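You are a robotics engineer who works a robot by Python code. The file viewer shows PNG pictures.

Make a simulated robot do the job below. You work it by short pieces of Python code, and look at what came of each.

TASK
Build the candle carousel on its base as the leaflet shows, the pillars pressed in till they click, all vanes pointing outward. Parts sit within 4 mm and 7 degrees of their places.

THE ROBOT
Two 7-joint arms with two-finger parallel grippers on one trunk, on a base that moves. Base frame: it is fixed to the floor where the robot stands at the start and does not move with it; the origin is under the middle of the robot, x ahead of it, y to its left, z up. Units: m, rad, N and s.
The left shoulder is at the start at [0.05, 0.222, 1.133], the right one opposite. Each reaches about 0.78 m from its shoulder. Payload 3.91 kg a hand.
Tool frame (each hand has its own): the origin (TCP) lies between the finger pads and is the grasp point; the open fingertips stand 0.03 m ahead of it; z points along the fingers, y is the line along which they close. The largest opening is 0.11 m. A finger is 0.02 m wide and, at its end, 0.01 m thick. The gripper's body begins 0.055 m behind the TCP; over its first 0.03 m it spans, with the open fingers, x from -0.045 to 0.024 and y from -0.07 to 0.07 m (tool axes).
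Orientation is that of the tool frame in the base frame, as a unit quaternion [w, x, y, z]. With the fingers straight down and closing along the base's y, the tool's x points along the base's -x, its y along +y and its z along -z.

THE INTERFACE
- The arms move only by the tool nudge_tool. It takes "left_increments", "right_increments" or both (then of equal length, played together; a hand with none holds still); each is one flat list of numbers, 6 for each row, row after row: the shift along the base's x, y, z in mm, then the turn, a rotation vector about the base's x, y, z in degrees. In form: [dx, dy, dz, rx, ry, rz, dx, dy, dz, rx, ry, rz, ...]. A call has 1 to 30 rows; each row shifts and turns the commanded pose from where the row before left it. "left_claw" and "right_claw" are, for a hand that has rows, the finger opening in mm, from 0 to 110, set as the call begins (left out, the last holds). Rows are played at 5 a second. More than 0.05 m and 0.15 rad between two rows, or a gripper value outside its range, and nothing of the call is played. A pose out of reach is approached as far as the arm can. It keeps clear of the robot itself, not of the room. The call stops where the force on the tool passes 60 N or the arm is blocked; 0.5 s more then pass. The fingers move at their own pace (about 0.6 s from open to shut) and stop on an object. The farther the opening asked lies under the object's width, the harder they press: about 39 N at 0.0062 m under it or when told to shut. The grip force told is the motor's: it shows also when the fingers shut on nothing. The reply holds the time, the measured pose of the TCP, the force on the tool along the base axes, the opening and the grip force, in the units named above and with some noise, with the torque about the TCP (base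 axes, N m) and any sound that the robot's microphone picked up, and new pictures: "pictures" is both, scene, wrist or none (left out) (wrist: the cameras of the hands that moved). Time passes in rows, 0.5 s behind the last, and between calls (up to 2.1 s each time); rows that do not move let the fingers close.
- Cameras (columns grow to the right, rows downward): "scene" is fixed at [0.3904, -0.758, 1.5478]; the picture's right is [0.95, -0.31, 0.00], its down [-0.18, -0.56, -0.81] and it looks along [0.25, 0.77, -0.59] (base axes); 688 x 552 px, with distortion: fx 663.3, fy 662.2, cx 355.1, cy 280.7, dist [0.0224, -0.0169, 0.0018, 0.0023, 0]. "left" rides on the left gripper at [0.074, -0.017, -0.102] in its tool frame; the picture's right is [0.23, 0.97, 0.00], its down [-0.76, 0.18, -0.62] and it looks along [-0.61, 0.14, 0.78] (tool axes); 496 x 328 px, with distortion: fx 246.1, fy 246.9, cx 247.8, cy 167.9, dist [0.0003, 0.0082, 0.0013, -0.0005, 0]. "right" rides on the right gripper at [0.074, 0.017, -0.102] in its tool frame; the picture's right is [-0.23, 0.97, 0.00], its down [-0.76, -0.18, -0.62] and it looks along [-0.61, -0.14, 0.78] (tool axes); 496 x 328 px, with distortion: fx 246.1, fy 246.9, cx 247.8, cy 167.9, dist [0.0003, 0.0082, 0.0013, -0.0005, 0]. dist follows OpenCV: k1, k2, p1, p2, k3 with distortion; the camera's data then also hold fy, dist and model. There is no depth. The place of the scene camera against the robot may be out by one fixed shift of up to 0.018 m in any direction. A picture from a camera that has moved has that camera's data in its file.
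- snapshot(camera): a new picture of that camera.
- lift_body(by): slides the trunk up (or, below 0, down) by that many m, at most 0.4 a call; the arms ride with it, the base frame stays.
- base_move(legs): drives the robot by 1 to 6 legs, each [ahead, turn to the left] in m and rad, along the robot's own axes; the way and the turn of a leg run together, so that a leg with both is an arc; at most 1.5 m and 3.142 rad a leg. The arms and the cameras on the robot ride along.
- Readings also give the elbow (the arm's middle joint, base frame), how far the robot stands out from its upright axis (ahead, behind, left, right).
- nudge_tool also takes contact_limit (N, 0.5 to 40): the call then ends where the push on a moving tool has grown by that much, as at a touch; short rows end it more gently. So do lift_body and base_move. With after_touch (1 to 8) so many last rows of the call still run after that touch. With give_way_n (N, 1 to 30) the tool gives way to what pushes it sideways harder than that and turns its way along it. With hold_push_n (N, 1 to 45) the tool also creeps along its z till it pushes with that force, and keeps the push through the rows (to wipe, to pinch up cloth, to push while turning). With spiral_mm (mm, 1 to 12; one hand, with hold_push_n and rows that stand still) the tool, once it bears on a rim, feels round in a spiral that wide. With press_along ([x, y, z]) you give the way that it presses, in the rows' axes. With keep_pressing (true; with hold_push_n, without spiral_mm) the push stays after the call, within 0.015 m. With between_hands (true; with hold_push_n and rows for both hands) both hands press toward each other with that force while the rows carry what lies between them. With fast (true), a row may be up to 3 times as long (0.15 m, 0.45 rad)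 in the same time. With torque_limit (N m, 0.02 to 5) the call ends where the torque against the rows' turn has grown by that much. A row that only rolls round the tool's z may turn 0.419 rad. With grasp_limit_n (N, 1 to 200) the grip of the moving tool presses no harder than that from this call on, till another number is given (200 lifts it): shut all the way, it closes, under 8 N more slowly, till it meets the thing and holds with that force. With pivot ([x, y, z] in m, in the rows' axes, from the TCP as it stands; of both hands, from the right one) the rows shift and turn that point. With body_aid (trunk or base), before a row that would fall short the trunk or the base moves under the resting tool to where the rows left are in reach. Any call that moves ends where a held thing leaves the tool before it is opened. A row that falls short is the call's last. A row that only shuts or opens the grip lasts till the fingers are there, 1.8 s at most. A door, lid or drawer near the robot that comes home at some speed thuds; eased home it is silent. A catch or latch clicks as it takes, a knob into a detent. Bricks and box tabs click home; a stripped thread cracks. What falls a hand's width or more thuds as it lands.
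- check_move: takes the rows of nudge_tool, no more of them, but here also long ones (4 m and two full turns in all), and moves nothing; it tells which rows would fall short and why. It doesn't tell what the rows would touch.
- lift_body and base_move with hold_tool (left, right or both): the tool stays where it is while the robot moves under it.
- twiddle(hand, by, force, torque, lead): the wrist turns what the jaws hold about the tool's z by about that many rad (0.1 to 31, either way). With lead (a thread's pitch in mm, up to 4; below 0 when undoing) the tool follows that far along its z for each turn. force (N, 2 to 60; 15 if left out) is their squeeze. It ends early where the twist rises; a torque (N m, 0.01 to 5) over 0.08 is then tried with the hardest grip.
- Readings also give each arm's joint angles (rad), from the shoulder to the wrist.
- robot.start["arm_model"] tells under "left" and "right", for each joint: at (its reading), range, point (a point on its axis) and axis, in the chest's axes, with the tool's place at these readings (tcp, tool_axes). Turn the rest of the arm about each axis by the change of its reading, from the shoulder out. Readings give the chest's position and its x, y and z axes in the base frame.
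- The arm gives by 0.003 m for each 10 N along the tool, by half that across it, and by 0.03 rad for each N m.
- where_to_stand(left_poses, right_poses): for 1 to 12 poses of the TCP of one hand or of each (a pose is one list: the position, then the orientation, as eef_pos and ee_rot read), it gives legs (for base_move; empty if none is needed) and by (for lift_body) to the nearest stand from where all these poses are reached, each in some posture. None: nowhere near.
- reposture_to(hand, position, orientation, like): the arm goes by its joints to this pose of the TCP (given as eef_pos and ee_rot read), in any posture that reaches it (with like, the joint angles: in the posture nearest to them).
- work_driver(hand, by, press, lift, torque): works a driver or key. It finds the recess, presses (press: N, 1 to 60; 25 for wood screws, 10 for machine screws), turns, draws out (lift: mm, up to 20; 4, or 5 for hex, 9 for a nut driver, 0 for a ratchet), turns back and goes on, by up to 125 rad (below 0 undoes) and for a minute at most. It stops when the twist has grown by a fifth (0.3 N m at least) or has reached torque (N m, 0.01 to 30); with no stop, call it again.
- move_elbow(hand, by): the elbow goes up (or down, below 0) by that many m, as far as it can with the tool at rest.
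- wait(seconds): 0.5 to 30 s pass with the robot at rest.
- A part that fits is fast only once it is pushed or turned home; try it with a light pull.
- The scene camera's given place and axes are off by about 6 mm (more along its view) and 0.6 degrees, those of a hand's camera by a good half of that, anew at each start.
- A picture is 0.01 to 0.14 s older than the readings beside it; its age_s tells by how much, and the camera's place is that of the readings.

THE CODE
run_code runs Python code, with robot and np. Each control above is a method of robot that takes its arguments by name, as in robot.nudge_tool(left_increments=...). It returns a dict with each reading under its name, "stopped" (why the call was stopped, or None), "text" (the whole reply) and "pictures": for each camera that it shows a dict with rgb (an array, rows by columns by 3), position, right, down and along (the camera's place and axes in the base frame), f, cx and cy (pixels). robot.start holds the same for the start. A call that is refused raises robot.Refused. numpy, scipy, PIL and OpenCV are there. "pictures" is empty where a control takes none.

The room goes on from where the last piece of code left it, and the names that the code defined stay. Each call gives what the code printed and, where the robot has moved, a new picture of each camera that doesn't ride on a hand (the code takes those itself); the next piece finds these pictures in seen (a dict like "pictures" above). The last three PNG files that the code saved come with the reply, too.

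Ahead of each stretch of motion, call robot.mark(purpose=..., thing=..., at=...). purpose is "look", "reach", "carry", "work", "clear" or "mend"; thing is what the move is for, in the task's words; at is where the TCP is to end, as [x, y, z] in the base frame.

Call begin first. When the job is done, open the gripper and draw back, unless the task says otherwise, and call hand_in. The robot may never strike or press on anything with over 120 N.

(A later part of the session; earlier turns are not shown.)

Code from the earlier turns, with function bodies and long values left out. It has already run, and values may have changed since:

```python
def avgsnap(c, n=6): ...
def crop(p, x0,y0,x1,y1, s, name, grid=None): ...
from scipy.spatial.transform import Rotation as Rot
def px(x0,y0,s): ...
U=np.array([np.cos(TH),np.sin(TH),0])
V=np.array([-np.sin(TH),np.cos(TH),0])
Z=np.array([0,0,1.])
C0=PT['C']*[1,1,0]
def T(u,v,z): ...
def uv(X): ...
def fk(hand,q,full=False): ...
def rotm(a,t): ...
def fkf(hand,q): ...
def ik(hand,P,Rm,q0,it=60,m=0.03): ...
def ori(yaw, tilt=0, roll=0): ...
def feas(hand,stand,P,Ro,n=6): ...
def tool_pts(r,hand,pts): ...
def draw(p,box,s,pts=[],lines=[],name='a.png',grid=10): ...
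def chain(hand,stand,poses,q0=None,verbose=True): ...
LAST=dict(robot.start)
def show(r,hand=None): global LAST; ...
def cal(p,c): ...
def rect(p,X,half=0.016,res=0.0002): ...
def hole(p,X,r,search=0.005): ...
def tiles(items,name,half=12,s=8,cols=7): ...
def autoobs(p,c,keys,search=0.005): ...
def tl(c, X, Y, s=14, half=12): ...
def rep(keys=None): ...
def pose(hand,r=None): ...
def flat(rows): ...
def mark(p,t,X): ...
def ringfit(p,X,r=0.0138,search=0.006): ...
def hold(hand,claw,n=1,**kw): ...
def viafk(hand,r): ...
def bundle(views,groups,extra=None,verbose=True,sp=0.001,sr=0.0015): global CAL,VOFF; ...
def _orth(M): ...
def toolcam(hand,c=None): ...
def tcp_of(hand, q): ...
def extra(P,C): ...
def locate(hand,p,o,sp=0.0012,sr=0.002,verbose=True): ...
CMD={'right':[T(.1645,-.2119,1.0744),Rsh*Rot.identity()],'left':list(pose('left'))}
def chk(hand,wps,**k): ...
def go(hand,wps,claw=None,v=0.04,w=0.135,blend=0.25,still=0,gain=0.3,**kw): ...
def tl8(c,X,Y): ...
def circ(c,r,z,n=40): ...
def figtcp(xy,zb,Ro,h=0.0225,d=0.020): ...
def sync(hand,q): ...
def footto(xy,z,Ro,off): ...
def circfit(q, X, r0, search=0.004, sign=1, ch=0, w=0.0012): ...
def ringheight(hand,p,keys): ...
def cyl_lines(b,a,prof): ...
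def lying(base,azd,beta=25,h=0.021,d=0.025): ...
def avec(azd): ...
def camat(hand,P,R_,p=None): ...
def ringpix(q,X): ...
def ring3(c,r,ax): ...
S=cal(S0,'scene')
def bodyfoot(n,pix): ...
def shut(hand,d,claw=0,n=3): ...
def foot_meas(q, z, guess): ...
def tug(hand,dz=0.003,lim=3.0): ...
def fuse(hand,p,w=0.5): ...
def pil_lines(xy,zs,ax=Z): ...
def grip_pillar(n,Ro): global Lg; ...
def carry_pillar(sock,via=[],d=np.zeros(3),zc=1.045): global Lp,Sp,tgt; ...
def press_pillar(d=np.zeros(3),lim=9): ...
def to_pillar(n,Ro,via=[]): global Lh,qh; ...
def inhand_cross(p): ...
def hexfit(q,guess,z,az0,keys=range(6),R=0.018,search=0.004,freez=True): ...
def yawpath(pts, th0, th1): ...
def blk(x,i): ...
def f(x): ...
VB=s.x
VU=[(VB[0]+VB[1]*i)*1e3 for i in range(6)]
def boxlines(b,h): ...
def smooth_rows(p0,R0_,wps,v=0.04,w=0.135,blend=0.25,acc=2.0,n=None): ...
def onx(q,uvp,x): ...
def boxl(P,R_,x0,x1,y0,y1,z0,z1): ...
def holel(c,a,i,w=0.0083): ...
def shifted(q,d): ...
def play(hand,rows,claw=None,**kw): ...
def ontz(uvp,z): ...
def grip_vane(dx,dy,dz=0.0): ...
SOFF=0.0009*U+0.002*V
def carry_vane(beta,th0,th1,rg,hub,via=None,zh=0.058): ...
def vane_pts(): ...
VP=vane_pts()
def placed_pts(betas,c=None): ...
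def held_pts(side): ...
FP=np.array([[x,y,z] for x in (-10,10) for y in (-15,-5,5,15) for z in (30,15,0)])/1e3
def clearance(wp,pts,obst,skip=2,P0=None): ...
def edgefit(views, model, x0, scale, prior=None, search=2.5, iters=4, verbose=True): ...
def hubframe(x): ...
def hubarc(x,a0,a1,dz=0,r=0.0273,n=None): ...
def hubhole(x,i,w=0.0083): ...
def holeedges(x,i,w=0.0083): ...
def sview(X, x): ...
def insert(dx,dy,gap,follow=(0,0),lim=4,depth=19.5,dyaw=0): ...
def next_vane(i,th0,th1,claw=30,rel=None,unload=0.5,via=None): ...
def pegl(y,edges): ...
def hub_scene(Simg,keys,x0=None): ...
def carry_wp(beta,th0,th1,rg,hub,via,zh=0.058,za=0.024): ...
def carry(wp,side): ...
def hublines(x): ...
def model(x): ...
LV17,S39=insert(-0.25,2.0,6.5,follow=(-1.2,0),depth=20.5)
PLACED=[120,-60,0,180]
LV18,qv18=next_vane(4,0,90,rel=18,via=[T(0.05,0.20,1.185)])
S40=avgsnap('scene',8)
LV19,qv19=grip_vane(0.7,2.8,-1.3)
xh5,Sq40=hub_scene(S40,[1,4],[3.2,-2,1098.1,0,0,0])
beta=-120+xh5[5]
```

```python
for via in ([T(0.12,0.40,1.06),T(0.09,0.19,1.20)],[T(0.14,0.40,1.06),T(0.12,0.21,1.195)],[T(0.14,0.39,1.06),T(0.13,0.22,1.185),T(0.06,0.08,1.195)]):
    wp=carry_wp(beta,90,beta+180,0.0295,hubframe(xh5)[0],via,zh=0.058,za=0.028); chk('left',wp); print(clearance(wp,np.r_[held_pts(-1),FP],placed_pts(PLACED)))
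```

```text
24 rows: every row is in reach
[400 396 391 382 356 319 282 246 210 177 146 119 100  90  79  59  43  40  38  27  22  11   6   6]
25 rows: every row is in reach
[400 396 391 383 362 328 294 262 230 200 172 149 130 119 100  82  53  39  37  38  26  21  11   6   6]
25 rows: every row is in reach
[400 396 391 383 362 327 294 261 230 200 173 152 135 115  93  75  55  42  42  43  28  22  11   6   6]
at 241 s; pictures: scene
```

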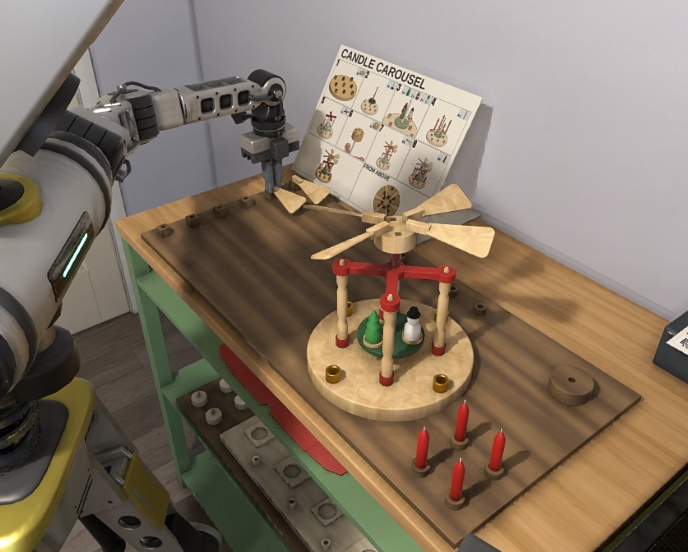

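```python
wp=carry_wp(beta,90,beta+180,0.0295,hubframe(xh5)[0],[T(0.135,0.40,1.06),T(0.11,0.20,1.197)],zh=0.058,za=0.028)
LV20,S41=carry(wp,-1)
qv20=fuse('left',LV20); Pc,Rc=CMD['left']
pg=boxl(Pc,Rc,8.1,15.9,-3.9,3.9,31.8,49.6)
Sq41=shifted(dict(S,rgb=S41['rgb']),SOFF)
draw(qv20,(205,25,315,135),10,lines=hublines(xh5)+pg,name='a.png'); crop(LV20,205,25,315,135,10,'c.png',10)
draw(Sq41,(365,195,430,250),17,lines=hublines(xh5)+pg,name='b.png')
```

```text
25 rows: every row is in reach
[400 396 391 383 362 328 294 261 228 197 168 143 123 111  99  80  53  40  39  39  26  21  11   6   6]
t 245.9 stopped: None
  left uvz [-0.0104 -0.028   1.1547] F [-0.4, -0.4, 0.6] T [0.01, 0.01, 0.0] w 0.0084 gf 39.4 q [-0.845, 2.548, 1.056, 1.625, -0.993, 1.499, 2.536]
  >> ["left joints allow a turn about the tool's z of: [5.585, -0.349]"]
  off mm [ 2.  -0.4 -1.3] deg [ 0.16 -0.01  0.43]
fused [ -11.7  -28.5 1155.1]
at 246 s; pictures: scene, a.png, c.png, b.png
```

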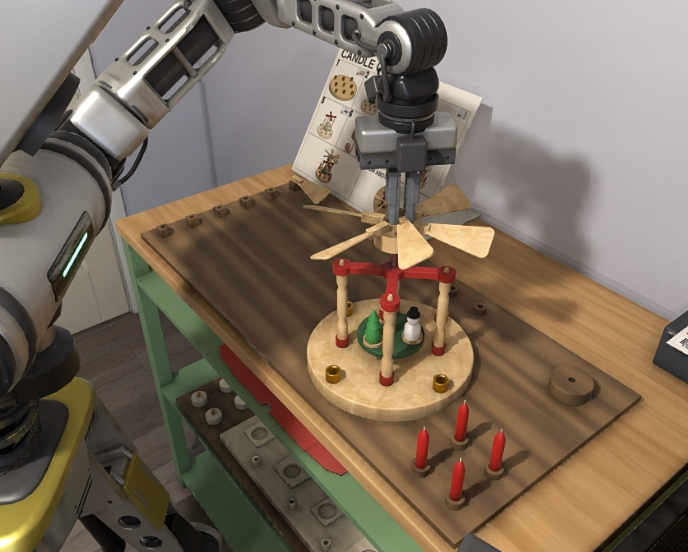

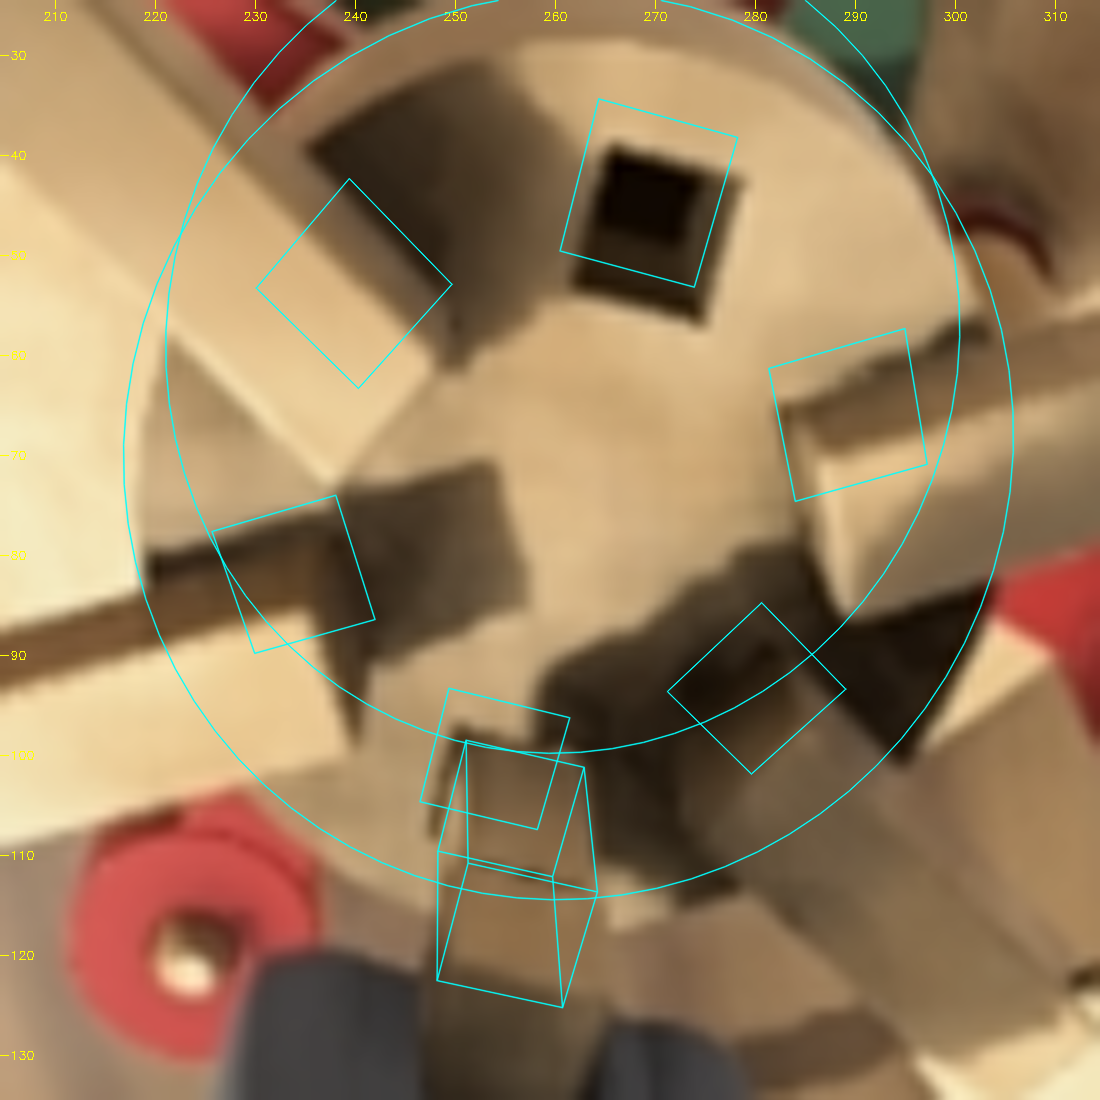

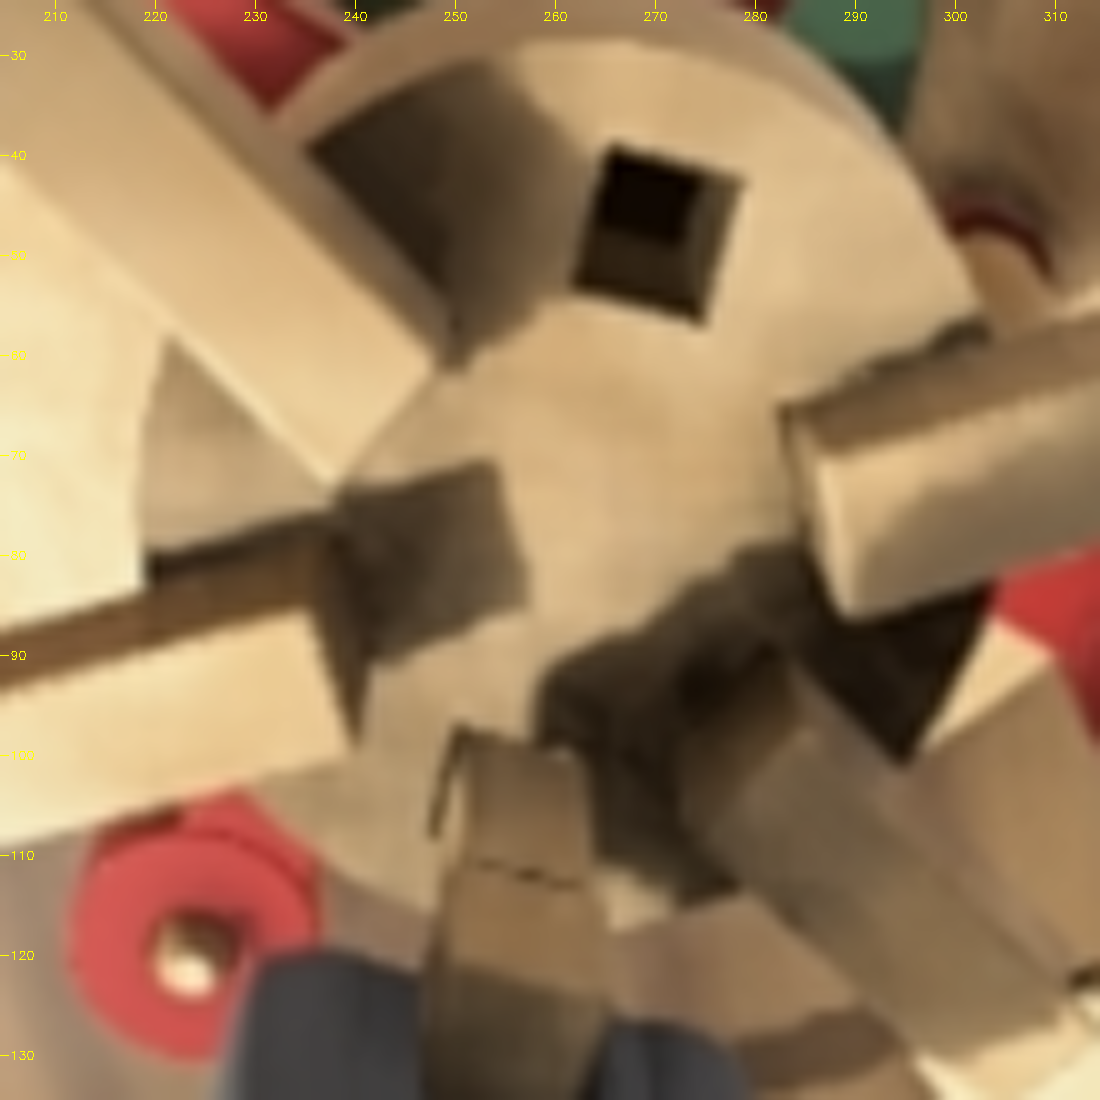

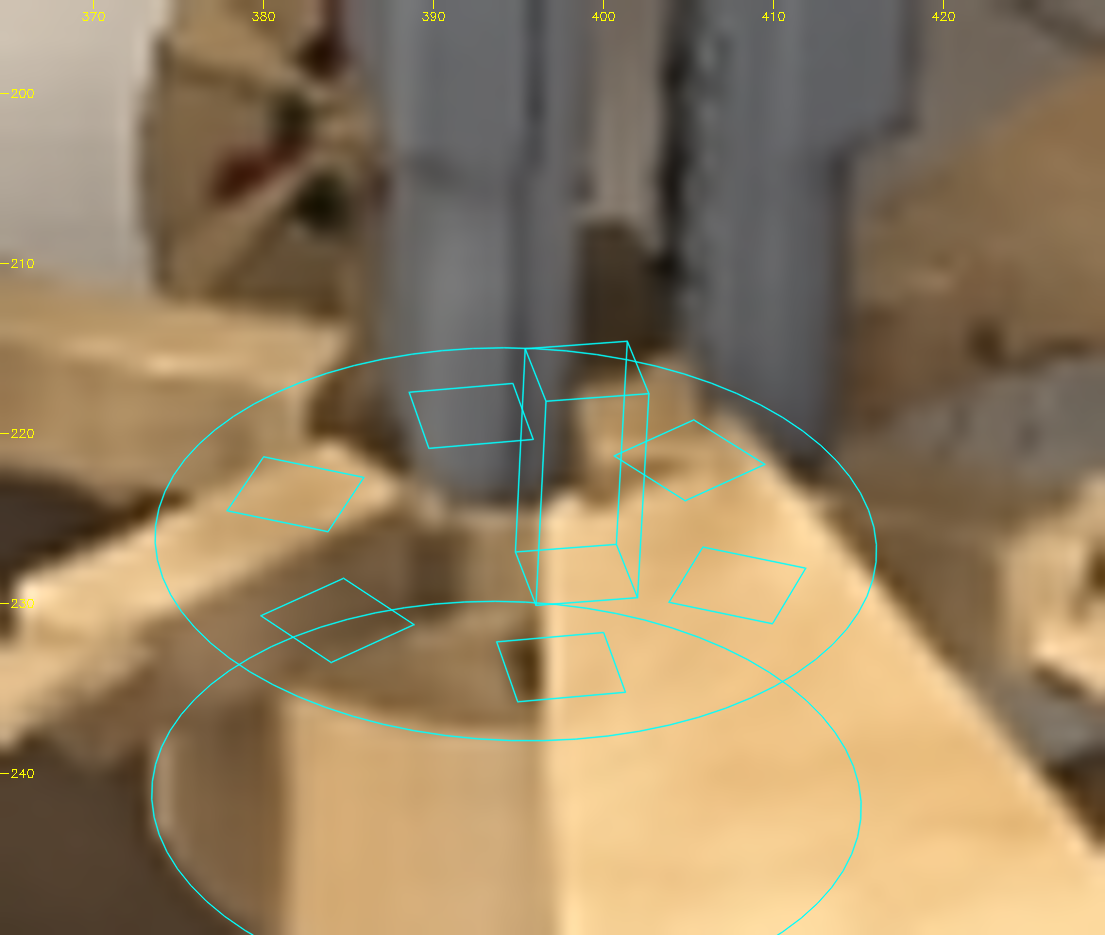

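```python
def model(x):
    m=[(0,hubarc(x,35,105,r=0.0277)),(0,hubarc(x,-45,-28,r=0.0277)),(0,hubarc(x,-100,-85,r=0.0277,n=4)),(0,hubarc(x,140,158,r=0.0277))]
    m+=[(0,e) for i in (1,) for e in holeedges(x,i,0.0081)]
    return m
x0=xh5+np.array([*(uv(C0+Rc.apply([-0.0024,0.0008,0]))[:2]*1e3),0,0,0,0])
xh=edgefit([qv20],model,x0,[1]*6,prior=[2,2,0.7,0.7,0.7,1.5],search=2.0); print(np.round(xh,2))
print('hole in tool',np.round(Rc.inv().apply(hubhole(xh,4)[:4].mean(0)-Pc)*1e3,2))
ya=(Rc.inv().apply(avec(xh[5]+60))); print('yaw of hole in tool',np.degrees(np.arctan2(ya[1],ya[0])))
draw(qv20,(205,25,315,135),10,lines=hublines(xh)+pg,name='b.png')
draw(qv20,(235,85,285,130),20,lines=hublines(xh)[2:]+pg,name='a.png')
```

```text
rms px 0.2 n 42
[   2.23   -4.63 1097.7     0.86    0.     -0.18]
hole in tool [ 9.52  0.17 57.68]
yaw of hole in tool 0.3854317044465802
at 246 s; pictures: b.png, a.png
```

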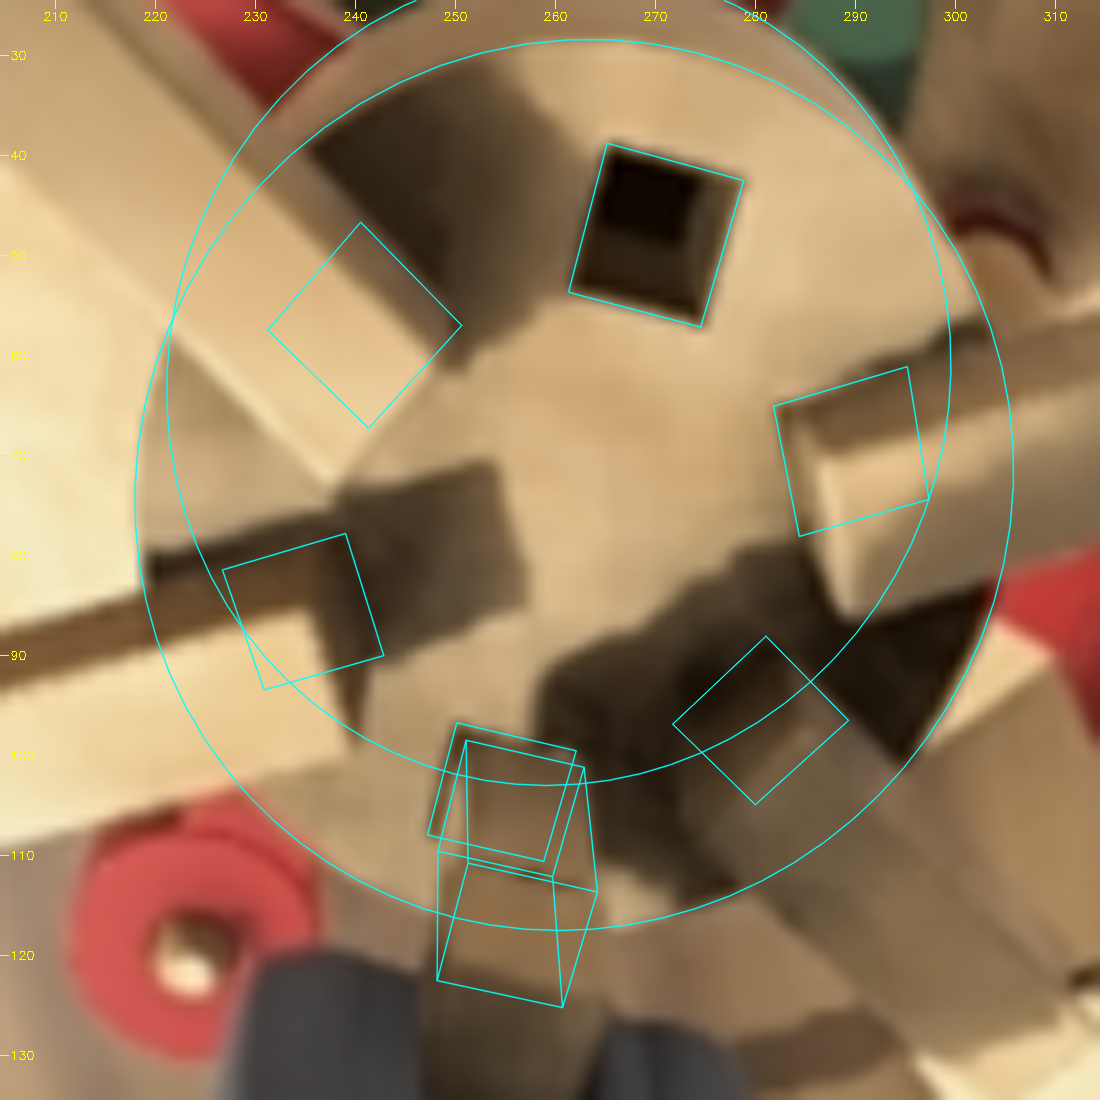

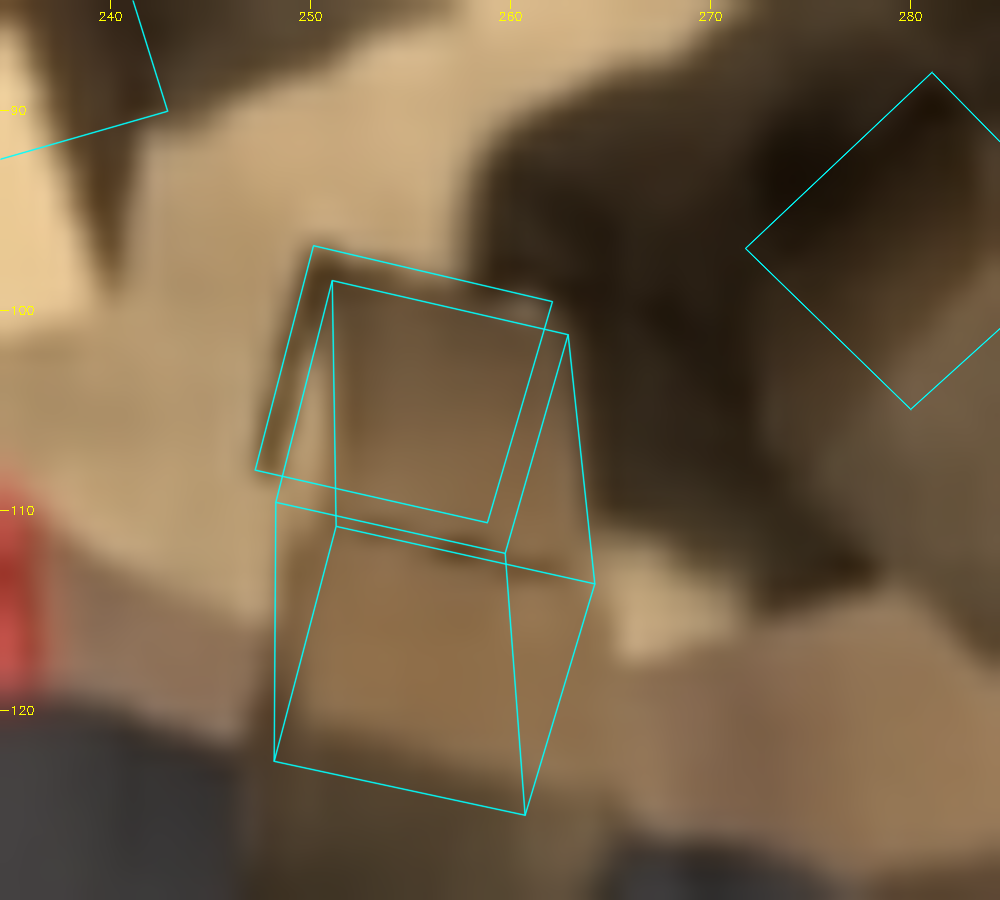

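```python
LV21,S42=insert(-2.3,0.15,7.5,depth=19.5)
crop(LV21,200,30,320,160,8,'b.png',10)
crop(S42,350,170,460,260,10,'c.png',10)
```

```text
t 249.5 stopped: stopped in row 14 (left hand): the force on the tool changed by as much as was asked; the commanded pose now lies on the row's line, as far along as the tool got
  left uvz [-0.0108 -0.0325  1.1299] F [0.0, -0.2, 0.3] T [-0.01, -0.01, -0.01] w 0.0084 gf 38.9 q [-0.874, 2.555, 1.025, 1.653, -1.016, 1.436, 2.55]
  >> ["left joints allow a turn about the tool's z of: [5.585, -0.349]", "stopped in row 14 (left hand): the force on the tool changed by as much as was asked; the commanded pose now lies on the row's line, as far along as the tool got"]
  off mm [ 2.  -2.   3.3] deg [ 0.14 -0.1   0.18]
went down 25.2 of 25.5
at 250 s; pictures: scene, b.png, c.png
```

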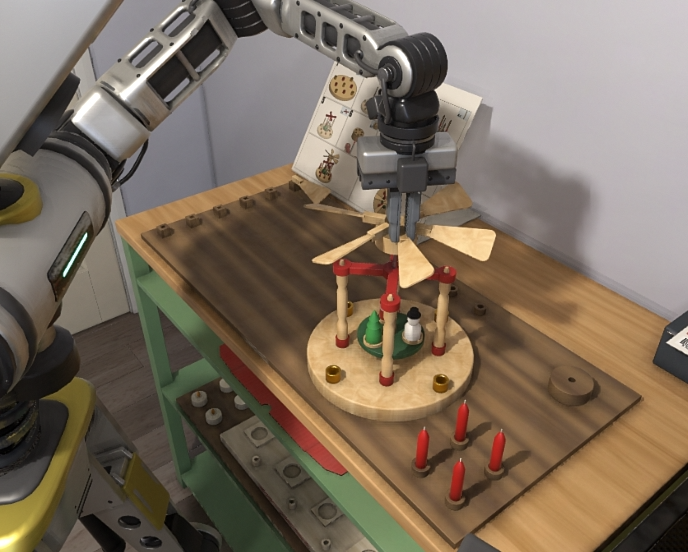

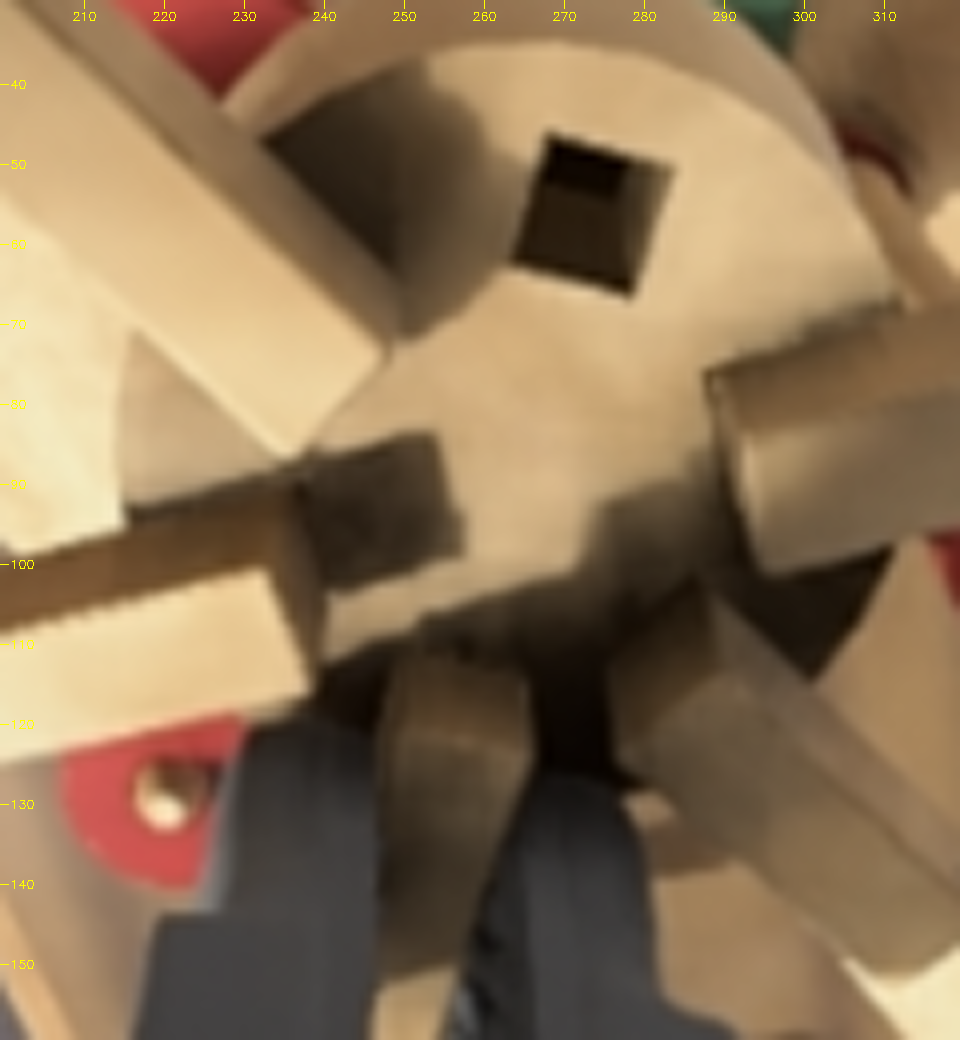

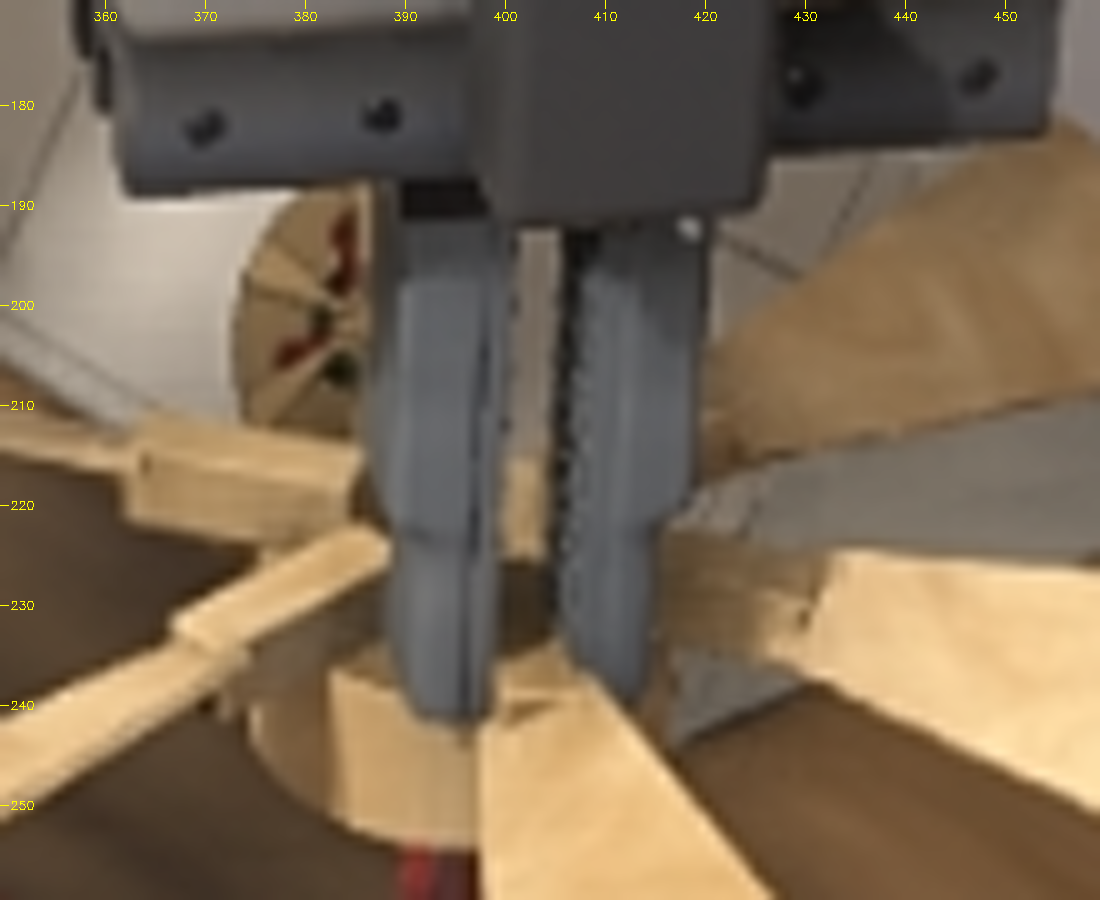

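```python
PLACED=[120,-60,0,180,-120]
res=next_vane(5,60,90,rel=16.5,via=[T(0.075,0.19,1.195)])
LV22,qv22=res
draw(qv22,(190,80,330,200),8,lines=boxlines(blk(VB,5),0),name='a.png')
crop(LV22,190,80,330,200,8,'b.png',10)
S43=avgsnap('scene',8); crop(S43,290,170,510,300,6,'c.png',10)
```

```text
24 rows: left hand would fall short: row 22, 24 (row 22: joint 1 at its end (1 is at the shoulder); short by 0.014 m and 0.0 rad; another posture of the arm reaches the last pose; with body_aid the robot looks for a place from which the rows are in reach)
Traceback (most recent call last):
  File "code144", line 3, in <module>
    LV22,qv22=res
    ^^^^^^^^^
TypeError: cannot unpack non-iterable NoneType object
at 250 s; pictures: scene
```

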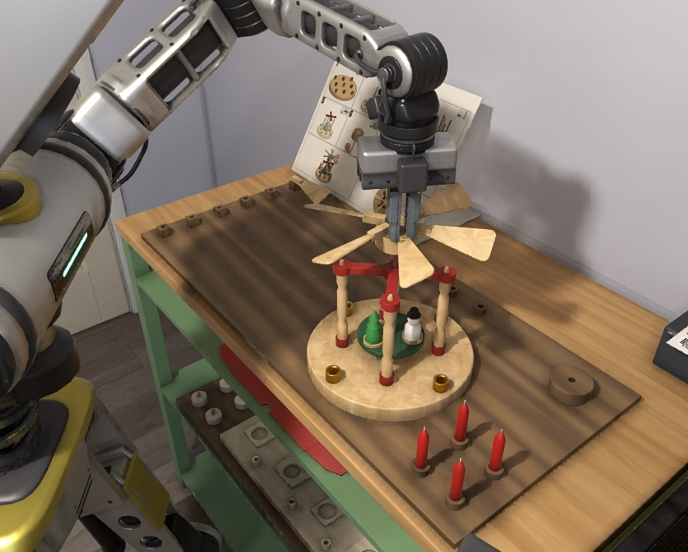

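```python
def yawpath(pts,th0,th1,t0=0,t1=0):
    pts=[np.array(p) for p in pts]; L_=np.r_[0,np.cumsum([np.linalg.norm(pts[i+1]-pts[i]) for i in range(len(pts)-1)])]
    return [(pts[i],ori(th0+(th1-th0)*L_[i]/L_[-1],t0+(t1-t0)*L_[i]/L_[-1],180)) for i in range(1,len(pts))]
P0=CMD['left'][0]
for tl_ in (0,6,10,14):
    Rg=ori(90,tl_,180); tipc=T(VU[5]/1e3,0.5300,0.8862); Pg=tipc-Rg.apply([0,0,0.03]); up_=P0+Z*0.048
    wp=[(up_,None,0.02)]+yawpath([up_,T(0.075,0.19,1.195),Pg+Z*0.07-V*0.02-U*0.01],60,90,0,tl_)+[(Pg+Z*0.03,None,0.03),(Pg,None,0.015)]
    print(tl_,end=' '); chk('left',wp)
print(LAST['chest position'])
```

```text
0 24 rows: left hand would fall short: row 22, 24 (row 22: joint 1 at its end (1 is at the shoulder); short by 0.012 m and 0.0 rad; another posture of the arm reaches the last pose; with body_aid the robot looks for a place from which the rows are in reach)
6 24 rows: left hand would fall short: row 24 (row 24: joint 1 at its end (1 is at the shoulder); short by 0.003 m and 0.0 rad; another posture of the arm reaches the last pose; with body_aid the robot looks for a place from which the rows are in reach)
10 24 rows: every row is in reach
14 24 rows: every row is in reach
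[0.1904, -0.1537, 1.1929]
at 250 s; pictures: scene
```

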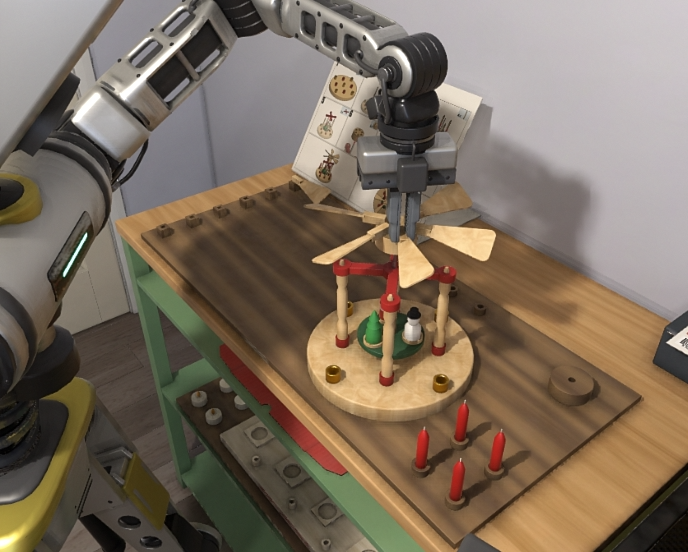

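```python
TL=14
P0,R0_=CMD['left']; P0=P0+Z*0.0005; CMD['left'][0]=P0
Rg=ori(90,TL,180); tipc=T(VU[5]/1e3+0.0005,0.5325,0.8865); Pg=tipc-Rg.apply([0,0,0.03]); up_=P0+Z*0.05
wp=[(up_,None,0.02)]+yawpath([up_,T(0.075,0.19,1.195),Pg+Z*0.07-V*0.02-U*0.01],60,90,0,TL)+[(Pg+Z*0.03,None,0.03),(Pg,None,0.015)]
if chk('left',wp):
    print('clear',clearance(wp,FP*[1,1.25,1],placed_pts(PLACED)))
    mark('clear','vane',up_)
    r=play('left',[[0,0,0.5,0,0,0],[0]*6],claw=16.5)
    mark('reach','last vane',Pg)
    rows=smooth_rows(P0,R0_,wp); k=int(np.argmax(np.cumsum(rows[:,2])>44))+1
    r=play('left',rows[:k]); r=play('left',rows[k:],claw=30); CMD['left']=[pose('left')[0],Rg]
    LV22=avgsnap('left',8); qv22=fuse('left',LV22); print(uv(Pg))
    draw(qv22,(190,80,330,200),8,lines=boxlines(blk(VB,5),0),name='a.png')
    crop(LV22,190,80,330,200,8,'b.png',10)
    S43=avgsnap('scene',8); crop(S43,290,170,510,300,6,'c.png',10)
```

```text
24 rows: every row is in reach
clear [  2   2  15  32  41  45  62  82 105 127 149 173 201 230 261 294 328 363 399 433 458 473 479 482]
t 250.3 stopped: None
  left uvz [-0.0108 -0.0326  1.1299] F [0.9, 0.6, 0.3] T [0.0, 0.02, 0.02] w 0.0166 gf 0.1 q [-0.873, 2.555, 1.025, 1.653, -1.016, 1.436, 2.552]
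  >> ["left joints allow a turn about the tool's z of: [5.585, -0.349]"]
t 251.6 stopped: None
  left uvz [-0.0057 -0.011   1.1802] F [-0.1, -0.4, 0.4] T [0.01, -0.01, -0.03] w 0.0166 gf 0.0 q [-0.792, 2.515, 1.054, 1.606, -0.97, 1.567, 2.51]
  >> ["left joints allow a turn about the tool's z of: [5.585, -0.524]"]
t 256.0 stopped: None
  left uvz [0.1994 0.5261 0.9146] F [1.1, 0.4, 0.2] T [0.0, -0.03, 0.01] w 0.0297 gf 0.1 q [-1.182, 1.873, 0.311, 0.744, -1.042, 1.096, 1.524]
  >> ["left joints allow a turn about the tool's z of: [4.538, -1.571]"]
fused [199.2 525.8 915.7]
[0.1992 0.5252 0.9156]
at 256 s; pictures: scene, a.png, b.png, c.png
```

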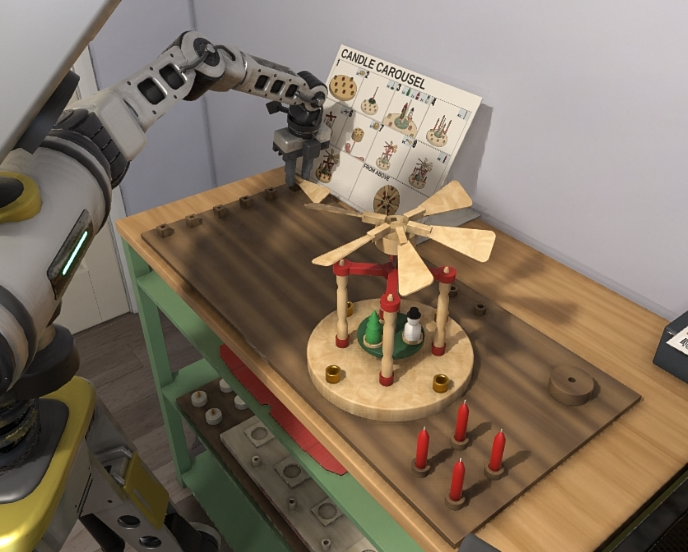

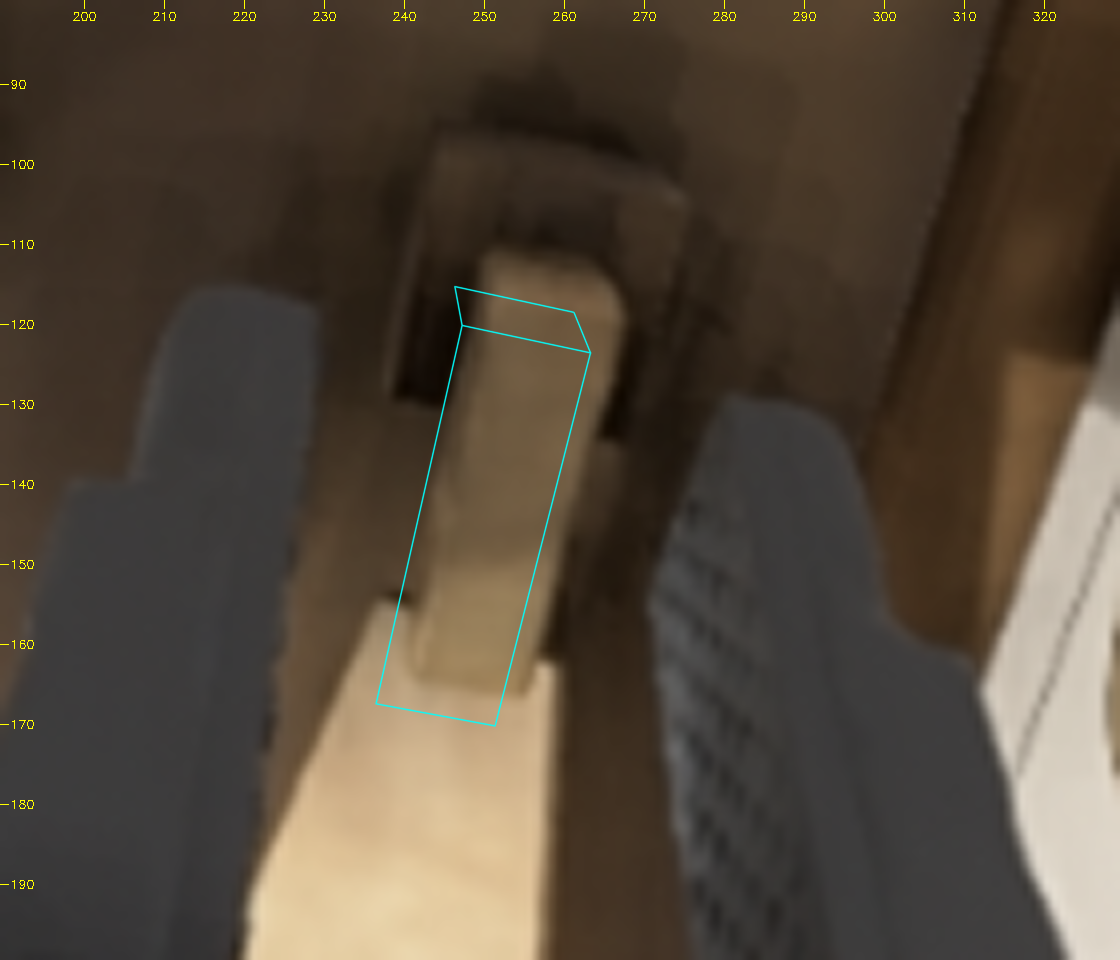

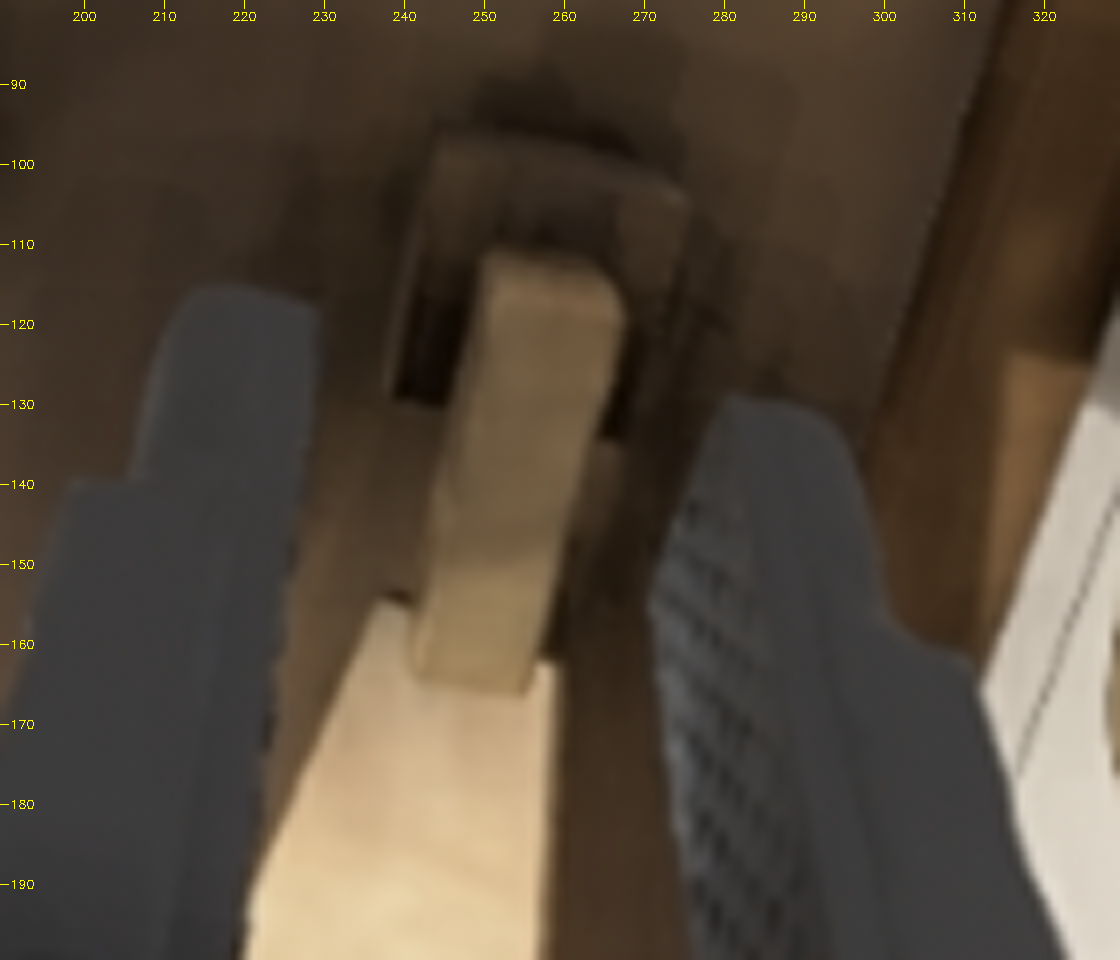

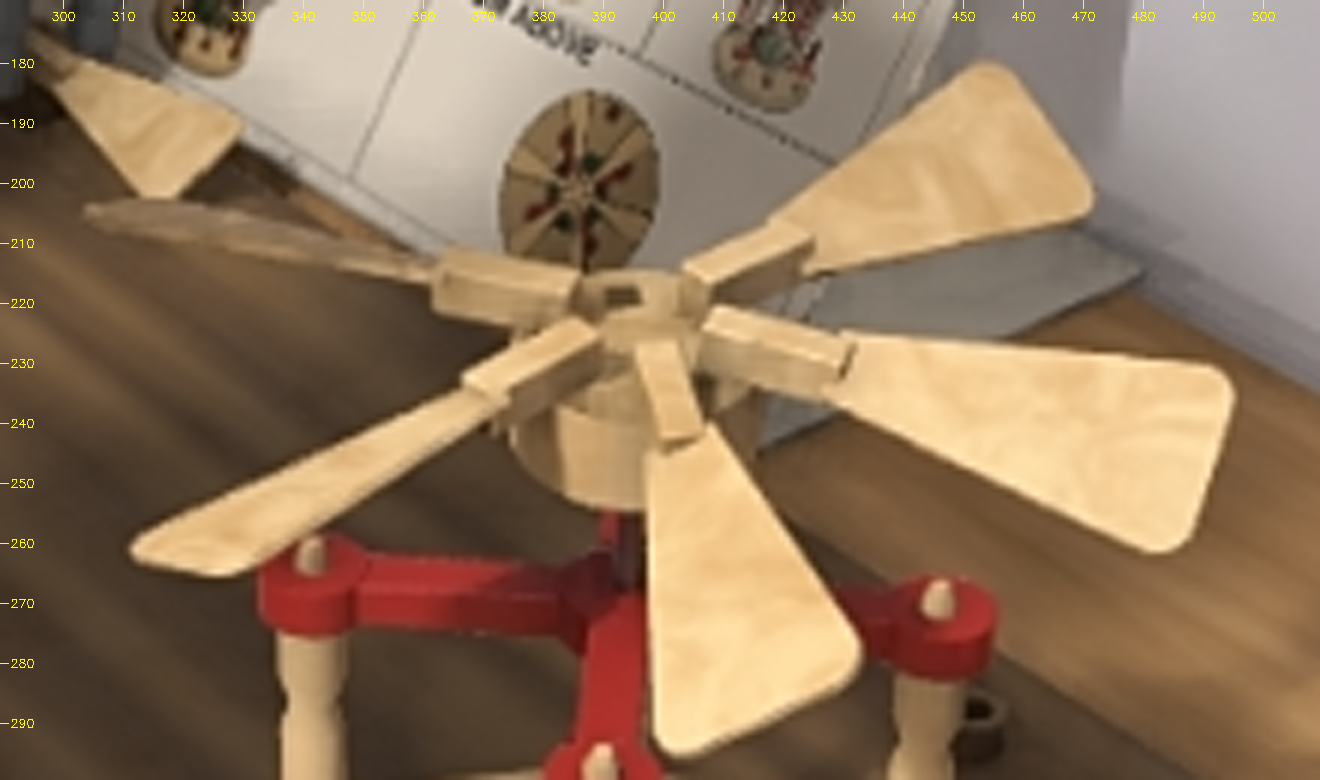

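```python
LV23,qv23=grip_vane(-0.8,0.3,-1.6)
crop(LV23,215,95,295,185,12,'a.png',10)
Pc,Rc=CMD['left']; Pg5,Rg5=Pc.copy(),Rc
# vane frame (peg centre at the block's bottom) in the tool frame
fb=px(215,95,12)
Xv=T(uv(Pc)[0],0.5426,0.8818)
def held_tilt(Pc,Rc,Xv,b=-90):
    W_=Xv+VP[:,:1]*avec(b)+VP[:,1:2]*avec(b+90)+VP[:,2:]*Z; return Rc.inv().apply(W_-Pc)
HP5=held_tilt(Pc,Rc,Xv); vin=Rc.inv().apply(Xv-Pc); print(vin*1e3)
xh6=np.array([2.2,-3.9,1098.1,4.3,-2.5,0.0])
Sq43=shifted(dict(S,rgb=S43['rgb']),SOFF)
xh6=edgefit([Sq43],lambda x:[(0,hubarc(x,-185,-125,-0.024,r=0.0278)),(0,hubarc(x,35,80,r=0.0278))]+[(0,e) for e in holeedges(x,1,0.0081)],xh6,[1]*6,prior=[1.5,1.5,0.3,2,2,1.5],search=2.0); print(np.round(xh6,2))
draw(Sq43,(365,205,425,260),16,lines=hublines(xh6),name='b.png')
beta=60+xh6[5]; Rp=Rot.from_rotvec(Z*np.radians(beta+90))*Rc
Ph=hubhole(xh6,1)[:4].mean(0)+Z*0.026-Rp.apply(vin); print(uv(Ph))
l2=Pc+Z*0.05-V*0.004
for via in ([T(0.13,0.40,1.06),T(0.07,0.21,1.20)],[T(0.15,0.40,1.06),T(0.11,0.20,1.20)]):
    wp=[(Pc+Z*0.024,None,0.01),(l2,None,0.025)]+yawpath([l2]+via+[Ph+Z*0.028],90,beta-180,TL,TL)+[(Ph,Rp,0.014)]
    chk('left',wp); print(clearance(wp,np.r_[HP5,FP],placed_pts(PLACED)))
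```

```text
t 257.2 stopped: None
  left uvz [0.2002 0.5262 0.9141] F [2.1, 1.1, 1.0] T [0.04, -0.07, -0.03] w 0.0085 gf 38.6 q [-1.18, 1.88, 0.291, 0.742, -1.023, 1.087, 1.52]
  >> ["left joints allow a turn about the tool's z of: [4.538, -1.571]"]
fused [199.  525.4 914.5]
[ 8.8804 -0.0025 35.8989]
rms px 0.11 n 38
[   2.16   -4.63 1098.07    4.92   -3.49    0.05]
[0.0197 0.0258 1.1587]
30 rows: every row is in reach
[428 424 420 410 391 367 345 321 296 273 253 235 220 208 199 192 186 181 179 176 167 156 146 135 120 105  90  76  61  46  33  24  13   5   5]
30 rows: every row is in reach
[428 424 420 410 391 368 346 323 298 276 256 238 223 211 201 192 186 181 178 177 176 175 163 145 128 111  94  78  62  47  35  24  13   5   5]
at 257 s; pictures: scene, a.png, b.png
```

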